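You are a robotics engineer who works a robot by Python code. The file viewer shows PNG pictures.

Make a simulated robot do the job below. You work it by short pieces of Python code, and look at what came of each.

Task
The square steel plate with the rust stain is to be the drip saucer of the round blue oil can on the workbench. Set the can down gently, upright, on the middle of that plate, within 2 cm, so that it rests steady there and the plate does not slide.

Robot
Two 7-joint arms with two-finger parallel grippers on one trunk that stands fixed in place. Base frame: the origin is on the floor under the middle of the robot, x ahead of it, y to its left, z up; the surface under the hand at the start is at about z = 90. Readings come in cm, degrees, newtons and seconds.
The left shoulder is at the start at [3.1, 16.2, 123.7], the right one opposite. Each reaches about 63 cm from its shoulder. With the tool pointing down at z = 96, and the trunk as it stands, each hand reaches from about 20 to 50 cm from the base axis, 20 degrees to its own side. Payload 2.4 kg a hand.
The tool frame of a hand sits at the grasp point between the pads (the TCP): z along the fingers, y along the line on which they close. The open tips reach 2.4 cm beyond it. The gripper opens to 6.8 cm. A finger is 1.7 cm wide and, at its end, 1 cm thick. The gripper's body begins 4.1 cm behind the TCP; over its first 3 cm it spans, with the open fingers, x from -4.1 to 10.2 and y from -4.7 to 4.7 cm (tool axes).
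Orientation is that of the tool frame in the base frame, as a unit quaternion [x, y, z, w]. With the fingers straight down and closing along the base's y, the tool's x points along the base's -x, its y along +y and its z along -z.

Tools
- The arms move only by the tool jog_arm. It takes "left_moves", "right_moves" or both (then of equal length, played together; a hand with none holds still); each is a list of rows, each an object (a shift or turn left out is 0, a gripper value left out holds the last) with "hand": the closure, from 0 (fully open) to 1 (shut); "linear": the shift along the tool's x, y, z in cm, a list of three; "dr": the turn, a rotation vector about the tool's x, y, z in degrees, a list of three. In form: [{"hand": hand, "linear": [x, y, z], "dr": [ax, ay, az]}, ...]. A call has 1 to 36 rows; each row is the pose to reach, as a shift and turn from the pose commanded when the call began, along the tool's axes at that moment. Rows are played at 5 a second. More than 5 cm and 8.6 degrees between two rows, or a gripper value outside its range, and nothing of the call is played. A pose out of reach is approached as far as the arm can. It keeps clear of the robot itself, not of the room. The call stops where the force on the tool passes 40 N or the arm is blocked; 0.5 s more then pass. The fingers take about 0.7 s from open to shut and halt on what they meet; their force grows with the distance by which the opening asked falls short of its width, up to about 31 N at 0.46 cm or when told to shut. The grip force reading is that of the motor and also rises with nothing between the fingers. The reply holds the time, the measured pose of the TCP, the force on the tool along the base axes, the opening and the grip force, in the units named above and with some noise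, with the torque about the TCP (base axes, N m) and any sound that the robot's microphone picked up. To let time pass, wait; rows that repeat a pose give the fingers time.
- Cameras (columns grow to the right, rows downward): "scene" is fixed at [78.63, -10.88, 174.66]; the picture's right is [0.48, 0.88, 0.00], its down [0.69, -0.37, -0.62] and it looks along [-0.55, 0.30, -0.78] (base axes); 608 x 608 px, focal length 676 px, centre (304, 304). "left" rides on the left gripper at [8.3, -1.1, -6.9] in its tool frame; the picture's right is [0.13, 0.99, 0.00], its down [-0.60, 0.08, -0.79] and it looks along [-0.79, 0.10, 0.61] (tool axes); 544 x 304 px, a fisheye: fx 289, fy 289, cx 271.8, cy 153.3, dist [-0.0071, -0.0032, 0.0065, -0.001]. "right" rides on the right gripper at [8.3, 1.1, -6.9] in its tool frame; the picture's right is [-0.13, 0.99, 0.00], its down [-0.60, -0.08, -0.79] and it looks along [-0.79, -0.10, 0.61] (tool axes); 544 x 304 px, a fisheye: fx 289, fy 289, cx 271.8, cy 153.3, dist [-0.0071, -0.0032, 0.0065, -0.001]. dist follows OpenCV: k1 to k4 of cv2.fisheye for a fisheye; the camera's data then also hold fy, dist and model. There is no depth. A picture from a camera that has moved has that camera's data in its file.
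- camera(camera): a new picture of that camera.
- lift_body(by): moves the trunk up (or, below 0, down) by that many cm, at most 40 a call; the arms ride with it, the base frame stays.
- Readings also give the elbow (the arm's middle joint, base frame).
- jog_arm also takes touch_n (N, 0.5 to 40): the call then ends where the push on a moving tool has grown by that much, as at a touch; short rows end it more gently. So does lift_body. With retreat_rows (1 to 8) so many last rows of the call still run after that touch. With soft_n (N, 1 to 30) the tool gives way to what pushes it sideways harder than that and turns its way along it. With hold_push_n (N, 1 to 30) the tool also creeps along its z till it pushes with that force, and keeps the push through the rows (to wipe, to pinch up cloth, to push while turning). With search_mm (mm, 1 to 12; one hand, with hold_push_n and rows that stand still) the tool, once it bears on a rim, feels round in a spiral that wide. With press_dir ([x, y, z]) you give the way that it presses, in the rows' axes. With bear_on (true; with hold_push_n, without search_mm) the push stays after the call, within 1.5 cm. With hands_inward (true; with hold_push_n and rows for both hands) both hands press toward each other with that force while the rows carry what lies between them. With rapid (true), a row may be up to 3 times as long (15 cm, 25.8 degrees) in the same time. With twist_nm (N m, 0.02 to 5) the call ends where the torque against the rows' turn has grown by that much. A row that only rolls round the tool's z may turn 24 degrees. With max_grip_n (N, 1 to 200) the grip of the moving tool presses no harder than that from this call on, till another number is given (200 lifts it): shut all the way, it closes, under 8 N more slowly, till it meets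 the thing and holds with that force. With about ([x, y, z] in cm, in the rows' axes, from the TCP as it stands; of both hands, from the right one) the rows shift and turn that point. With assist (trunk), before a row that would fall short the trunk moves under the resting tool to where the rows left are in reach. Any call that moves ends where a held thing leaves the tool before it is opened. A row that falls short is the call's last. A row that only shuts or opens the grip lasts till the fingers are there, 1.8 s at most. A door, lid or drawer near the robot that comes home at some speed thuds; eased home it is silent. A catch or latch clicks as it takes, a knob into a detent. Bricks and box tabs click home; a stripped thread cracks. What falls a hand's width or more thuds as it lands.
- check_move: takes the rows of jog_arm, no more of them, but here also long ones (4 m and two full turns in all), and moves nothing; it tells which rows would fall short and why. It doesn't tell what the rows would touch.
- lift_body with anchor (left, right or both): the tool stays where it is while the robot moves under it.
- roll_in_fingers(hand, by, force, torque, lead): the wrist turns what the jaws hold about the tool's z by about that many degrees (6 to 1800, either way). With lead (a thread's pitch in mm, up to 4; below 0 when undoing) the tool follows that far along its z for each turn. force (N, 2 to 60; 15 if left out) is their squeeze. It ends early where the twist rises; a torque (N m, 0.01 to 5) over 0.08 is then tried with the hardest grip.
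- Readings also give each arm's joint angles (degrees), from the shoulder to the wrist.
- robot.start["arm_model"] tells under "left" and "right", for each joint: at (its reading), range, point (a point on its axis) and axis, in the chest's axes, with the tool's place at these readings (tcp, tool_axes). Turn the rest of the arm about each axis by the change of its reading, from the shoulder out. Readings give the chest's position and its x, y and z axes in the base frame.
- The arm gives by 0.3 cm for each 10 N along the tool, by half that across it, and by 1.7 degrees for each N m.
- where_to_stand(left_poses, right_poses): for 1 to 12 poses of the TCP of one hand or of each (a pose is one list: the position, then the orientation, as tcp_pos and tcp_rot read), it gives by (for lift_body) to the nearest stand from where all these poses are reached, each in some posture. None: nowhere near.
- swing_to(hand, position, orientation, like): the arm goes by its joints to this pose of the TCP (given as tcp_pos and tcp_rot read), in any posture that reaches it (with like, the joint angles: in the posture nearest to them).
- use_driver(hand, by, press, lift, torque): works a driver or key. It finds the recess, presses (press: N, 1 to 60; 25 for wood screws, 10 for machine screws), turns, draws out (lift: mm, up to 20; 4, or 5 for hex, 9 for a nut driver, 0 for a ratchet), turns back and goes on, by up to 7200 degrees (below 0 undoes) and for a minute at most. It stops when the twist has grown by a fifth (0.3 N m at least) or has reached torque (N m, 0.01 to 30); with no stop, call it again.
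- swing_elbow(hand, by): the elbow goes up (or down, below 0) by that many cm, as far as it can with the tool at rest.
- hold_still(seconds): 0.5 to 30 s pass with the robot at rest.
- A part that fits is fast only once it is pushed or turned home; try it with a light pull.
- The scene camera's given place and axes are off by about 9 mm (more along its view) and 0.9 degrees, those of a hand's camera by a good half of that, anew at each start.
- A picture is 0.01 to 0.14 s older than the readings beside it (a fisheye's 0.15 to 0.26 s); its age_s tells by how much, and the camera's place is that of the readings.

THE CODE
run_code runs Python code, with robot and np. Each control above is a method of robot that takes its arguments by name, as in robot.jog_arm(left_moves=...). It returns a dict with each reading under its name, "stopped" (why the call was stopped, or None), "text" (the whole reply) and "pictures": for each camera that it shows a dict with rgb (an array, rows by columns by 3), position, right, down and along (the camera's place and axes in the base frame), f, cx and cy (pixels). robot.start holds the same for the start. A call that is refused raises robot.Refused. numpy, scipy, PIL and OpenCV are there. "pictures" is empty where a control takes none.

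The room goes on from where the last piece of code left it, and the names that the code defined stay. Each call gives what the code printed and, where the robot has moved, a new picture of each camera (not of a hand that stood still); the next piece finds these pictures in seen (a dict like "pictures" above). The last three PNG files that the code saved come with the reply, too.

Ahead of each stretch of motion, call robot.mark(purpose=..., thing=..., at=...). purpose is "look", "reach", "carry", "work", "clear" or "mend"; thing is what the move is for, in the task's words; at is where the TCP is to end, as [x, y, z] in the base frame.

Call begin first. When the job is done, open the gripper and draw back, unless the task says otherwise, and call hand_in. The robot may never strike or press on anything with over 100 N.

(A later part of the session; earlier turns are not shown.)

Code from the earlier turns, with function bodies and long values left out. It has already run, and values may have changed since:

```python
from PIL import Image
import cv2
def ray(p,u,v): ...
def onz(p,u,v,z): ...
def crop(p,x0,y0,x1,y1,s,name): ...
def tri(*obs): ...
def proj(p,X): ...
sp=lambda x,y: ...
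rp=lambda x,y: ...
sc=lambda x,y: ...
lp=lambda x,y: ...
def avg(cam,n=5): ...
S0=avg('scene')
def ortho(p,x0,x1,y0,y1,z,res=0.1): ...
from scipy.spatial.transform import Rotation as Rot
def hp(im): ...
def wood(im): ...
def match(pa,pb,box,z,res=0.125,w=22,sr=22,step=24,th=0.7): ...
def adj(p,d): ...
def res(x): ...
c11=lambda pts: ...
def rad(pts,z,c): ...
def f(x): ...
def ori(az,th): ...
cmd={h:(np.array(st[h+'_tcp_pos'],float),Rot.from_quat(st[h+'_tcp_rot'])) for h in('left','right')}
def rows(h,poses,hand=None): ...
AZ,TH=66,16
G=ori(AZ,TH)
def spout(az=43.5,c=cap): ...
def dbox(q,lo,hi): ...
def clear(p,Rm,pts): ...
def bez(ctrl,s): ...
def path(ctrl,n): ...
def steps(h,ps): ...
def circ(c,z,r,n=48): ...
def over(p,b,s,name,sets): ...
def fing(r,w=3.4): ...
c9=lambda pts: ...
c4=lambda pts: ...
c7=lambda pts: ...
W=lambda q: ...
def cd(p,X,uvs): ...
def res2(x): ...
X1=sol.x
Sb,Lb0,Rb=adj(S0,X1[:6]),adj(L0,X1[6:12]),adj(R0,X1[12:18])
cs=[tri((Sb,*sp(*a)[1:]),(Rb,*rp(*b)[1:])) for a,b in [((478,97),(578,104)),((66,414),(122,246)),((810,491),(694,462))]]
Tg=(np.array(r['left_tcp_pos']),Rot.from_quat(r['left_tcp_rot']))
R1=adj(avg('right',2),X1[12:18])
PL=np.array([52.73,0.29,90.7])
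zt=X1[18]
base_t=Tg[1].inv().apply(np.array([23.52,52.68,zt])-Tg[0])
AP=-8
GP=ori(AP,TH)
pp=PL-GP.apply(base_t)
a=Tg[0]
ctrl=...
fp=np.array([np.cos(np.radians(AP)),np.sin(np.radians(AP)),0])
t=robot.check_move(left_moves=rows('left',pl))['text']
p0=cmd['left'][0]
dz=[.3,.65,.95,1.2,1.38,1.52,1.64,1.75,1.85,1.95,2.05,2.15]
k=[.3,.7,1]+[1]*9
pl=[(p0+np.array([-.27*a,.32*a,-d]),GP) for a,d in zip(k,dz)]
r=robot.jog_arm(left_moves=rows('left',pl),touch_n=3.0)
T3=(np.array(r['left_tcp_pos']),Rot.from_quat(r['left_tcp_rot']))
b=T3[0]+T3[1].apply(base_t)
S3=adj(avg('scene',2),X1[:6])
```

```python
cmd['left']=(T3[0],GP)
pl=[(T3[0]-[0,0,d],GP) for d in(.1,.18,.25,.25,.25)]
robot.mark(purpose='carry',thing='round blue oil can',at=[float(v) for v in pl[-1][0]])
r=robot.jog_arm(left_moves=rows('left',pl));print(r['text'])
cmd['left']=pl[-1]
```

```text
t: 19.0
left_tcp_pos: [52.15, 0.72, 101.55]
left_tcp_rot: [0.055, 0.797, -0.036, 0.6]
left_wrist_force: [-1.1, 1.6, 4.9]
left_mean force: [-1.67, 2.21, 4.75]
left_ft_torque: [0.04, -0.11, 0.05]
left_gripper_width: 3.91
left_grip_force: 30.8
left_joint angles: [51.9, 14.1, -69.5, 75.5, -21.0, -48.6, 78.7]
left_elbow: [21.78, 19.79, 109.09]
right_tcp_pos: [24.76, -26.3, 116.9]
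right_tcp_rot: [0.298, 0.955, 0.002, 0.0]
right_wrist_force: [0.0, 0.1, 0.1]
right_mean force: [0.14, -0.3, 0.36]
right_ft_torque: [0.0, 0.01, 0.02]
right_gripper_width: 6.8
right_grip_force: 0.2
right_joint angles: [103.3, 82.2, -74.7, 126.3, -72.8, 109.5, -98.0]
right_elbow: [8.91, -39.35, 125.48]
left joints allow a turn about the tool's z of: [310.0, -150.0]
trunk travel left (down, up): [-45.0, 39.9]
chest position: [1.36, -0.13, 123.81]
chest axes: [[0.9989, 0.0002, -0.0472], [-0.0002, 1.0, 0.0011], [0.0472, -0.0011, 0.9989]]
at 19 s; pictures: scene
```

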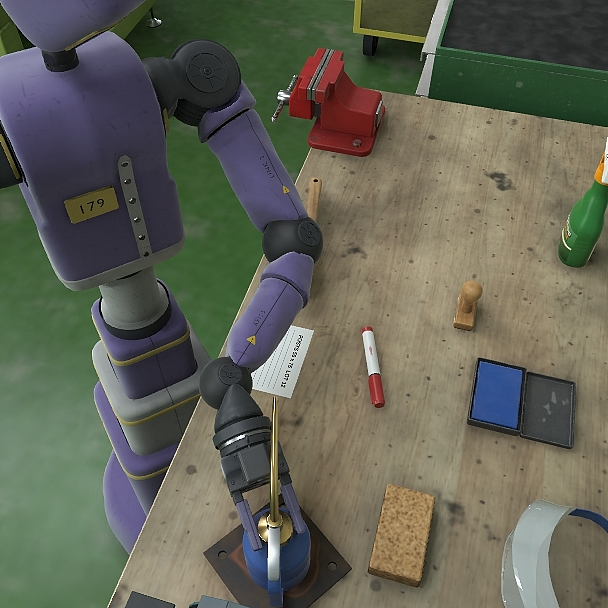

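```python
a=cmd['left'][0];cc=np.array([52.7,0.6]);yP=GP.apply([0,1,0])
end=a-13*fp-4.5*yP+[0,0,4.5]
pl=path([[*a,AP,TH],[*(a-5*fp+[0,0,.2]),AP,TH],[*(a-10.5*fp-2.5*yP+[0,0,.3]),AP+2,TH],[*end,AP+2,TH]],13)
cl=[float(round(min(clear(p,Rm,spout(z,cc)+[0,0,.7]) for z in(-26,-32))-.35,1)) for p,Rm in pl];print(cl,end)
op=rows('left',[(a,GP)]*3)
for m,h in zip(op,(0.38,0.2,0.0)): m['hand']=h
t=robot.check_move(left_moves=rows('left',pl))['text'];print(t)
if t.startswith('every') and min(cl)>0.5:
    robot.mark(purpose='clear',thing='round blue oil can',at=[float(v) for v in end])
    r=robot.jog_arm(left_moves=op+rows('left',pl,0));print(r['text'])
    cmd['left']=pl[-1]
    S4=adj(avg('scene',3),X1[:6])
    over(S4,(170,420,370,608),5,'s.png',[circ(PL,PL[2],3.87),circ(PL,PL[2]+10.86,1.97),np.array([c[0] for c in cs])])
```

```text
[1.0, 1.2, 1.1, 0.9, 0.7, 0.9, 1.2, 1.9, 3.0, 4.1, 4.0, 3.9, 3.8] [ 38.65  -1.97 105.91]
every row is in reach
t: 24.4
left_tcp_pos: [38.77, -1.83, 105.78]
left_tcp_rot: [0.043, 0.799, -0.026, 0.599]
left_wrist_force: [0.7, -0.1, -0.3]
left_ft_torque: [-0.02, -0.02, 0.04]
left_gripper_width: 6.81
left_grip_force: 0.1
left_joint angles: [41.1, 17.8, -72.9, 116.9, -27.0, -84.2, 69.7]
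left_elbow: [18.33, 21.32, 105.77]
right_tcp_pos: [24.78, -26.31, 116.91]
right_tcp_rot: [0.298, 0.955, 0.002, 0.001]
right_wrist_force: [1.2, 0.8, -1.0]
right_ft_torque: [0.0, 0.01, -0.02]
right_gripper_width: 6.8
right_grip_force: 0.0
right_joint angles: [103.4, 82.1, -74.6, 126.4, -72.6, 109.6, -97.7]
right_elbow: [8.91, -39.35, 125.48]
left joints allow a turn about the tool's z of: [320.0, -120.0]
trunk travel left (down, up): [-45.0, 39.9]
chest position: [1.48, -0.21, 123.67]
chest axes: [[0.9989, 0.0001, -0.0479], [0.0, 1.0, 0.0016], [0.0479, -0.0016, 0.9989]]
at 24 s; pictures: scene, left, s.png
```

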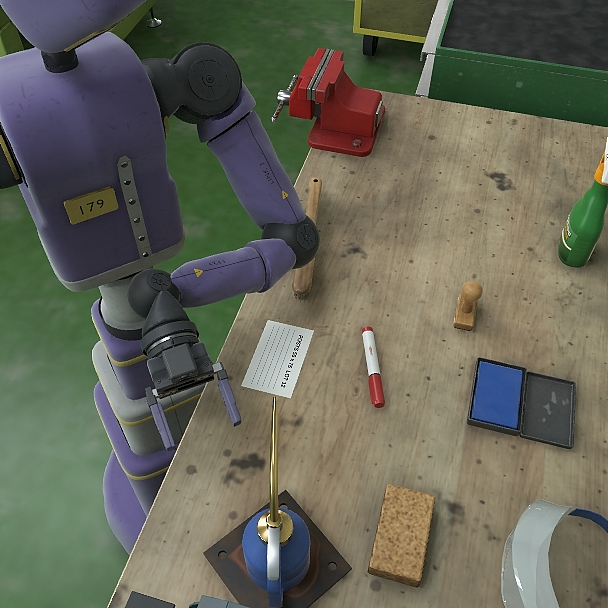

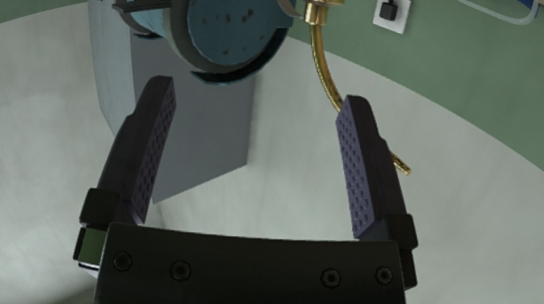

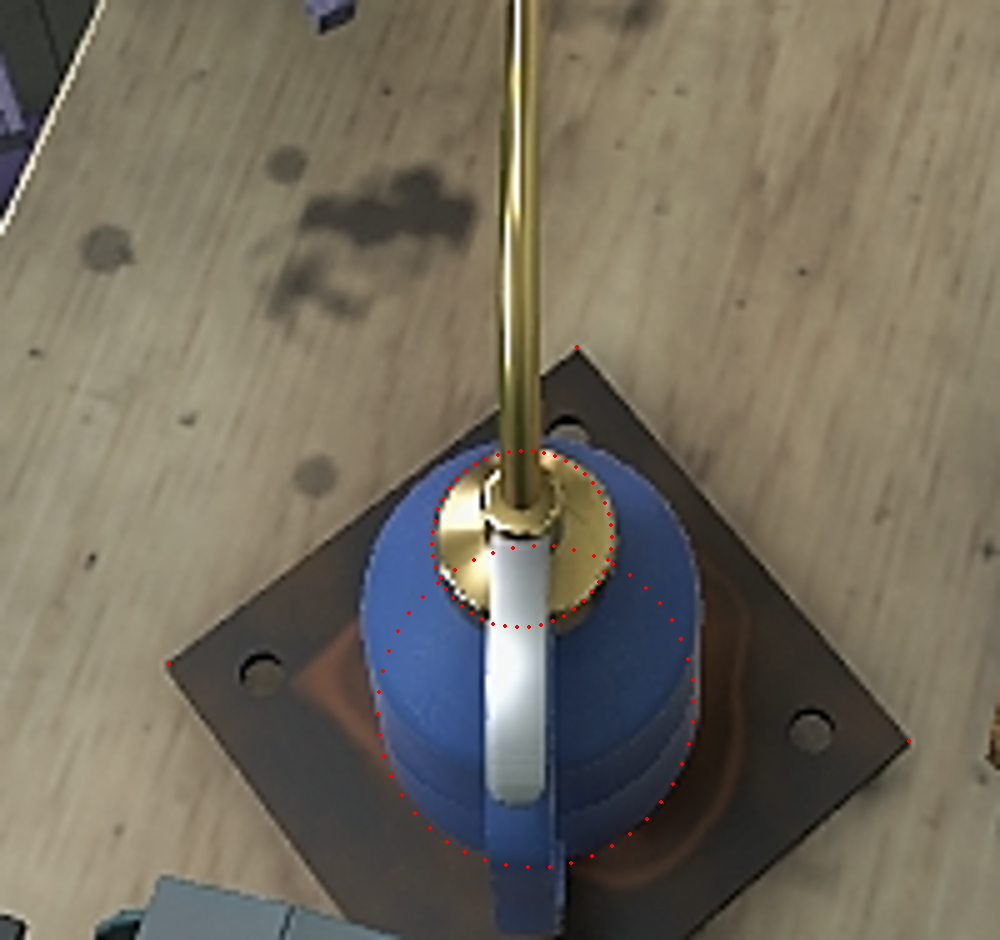

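```python
S5=adj(avg('scene',4),X1[:6])
c=onz(S5,170+527/5-.5,420+538/5-.5,PL[2]+10.86);print('cap centre',c,'off',np.linalg.norm(c[:2]-PL[:2]))
g=lambda p,b:cv2.cvtColor(p['rgb'].astype('float32'),cv2.COLOR_RGB2GRAY)[b[1]:b[3],b[0]:b[2]]
print('can drift px',cv2.phaseCorrelate(g(S4,(240,500,312,600)),g(S5,(240,500,312,600))))
Image.fromarray((np.abs(S5['rgb']-S0['rgb'])*3).clip(0,255).astype('uint8')).save('d.png')
```

```text
cap centre [ 52.79   0.38 101.56] off 0.10907069736010223
can drift px ((-0.0007805875949955521, 0.011246412707137665), 0.9995269138614337)
at 24 s; pictures: d.png
```

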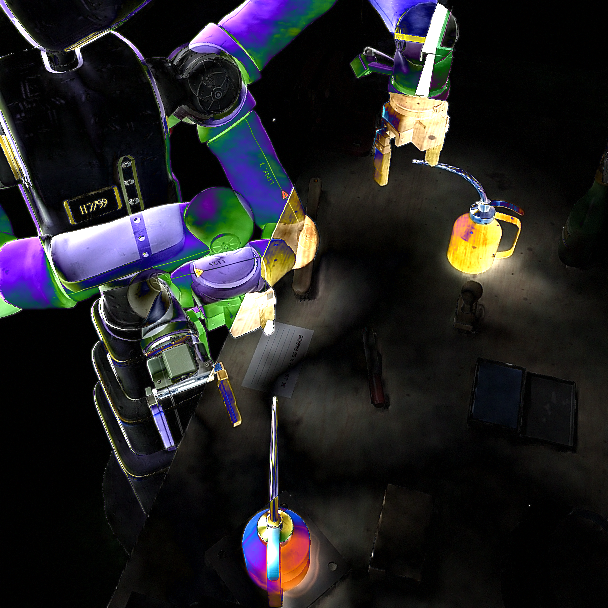

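Request:
hand_in()

```text
Handed in.
```

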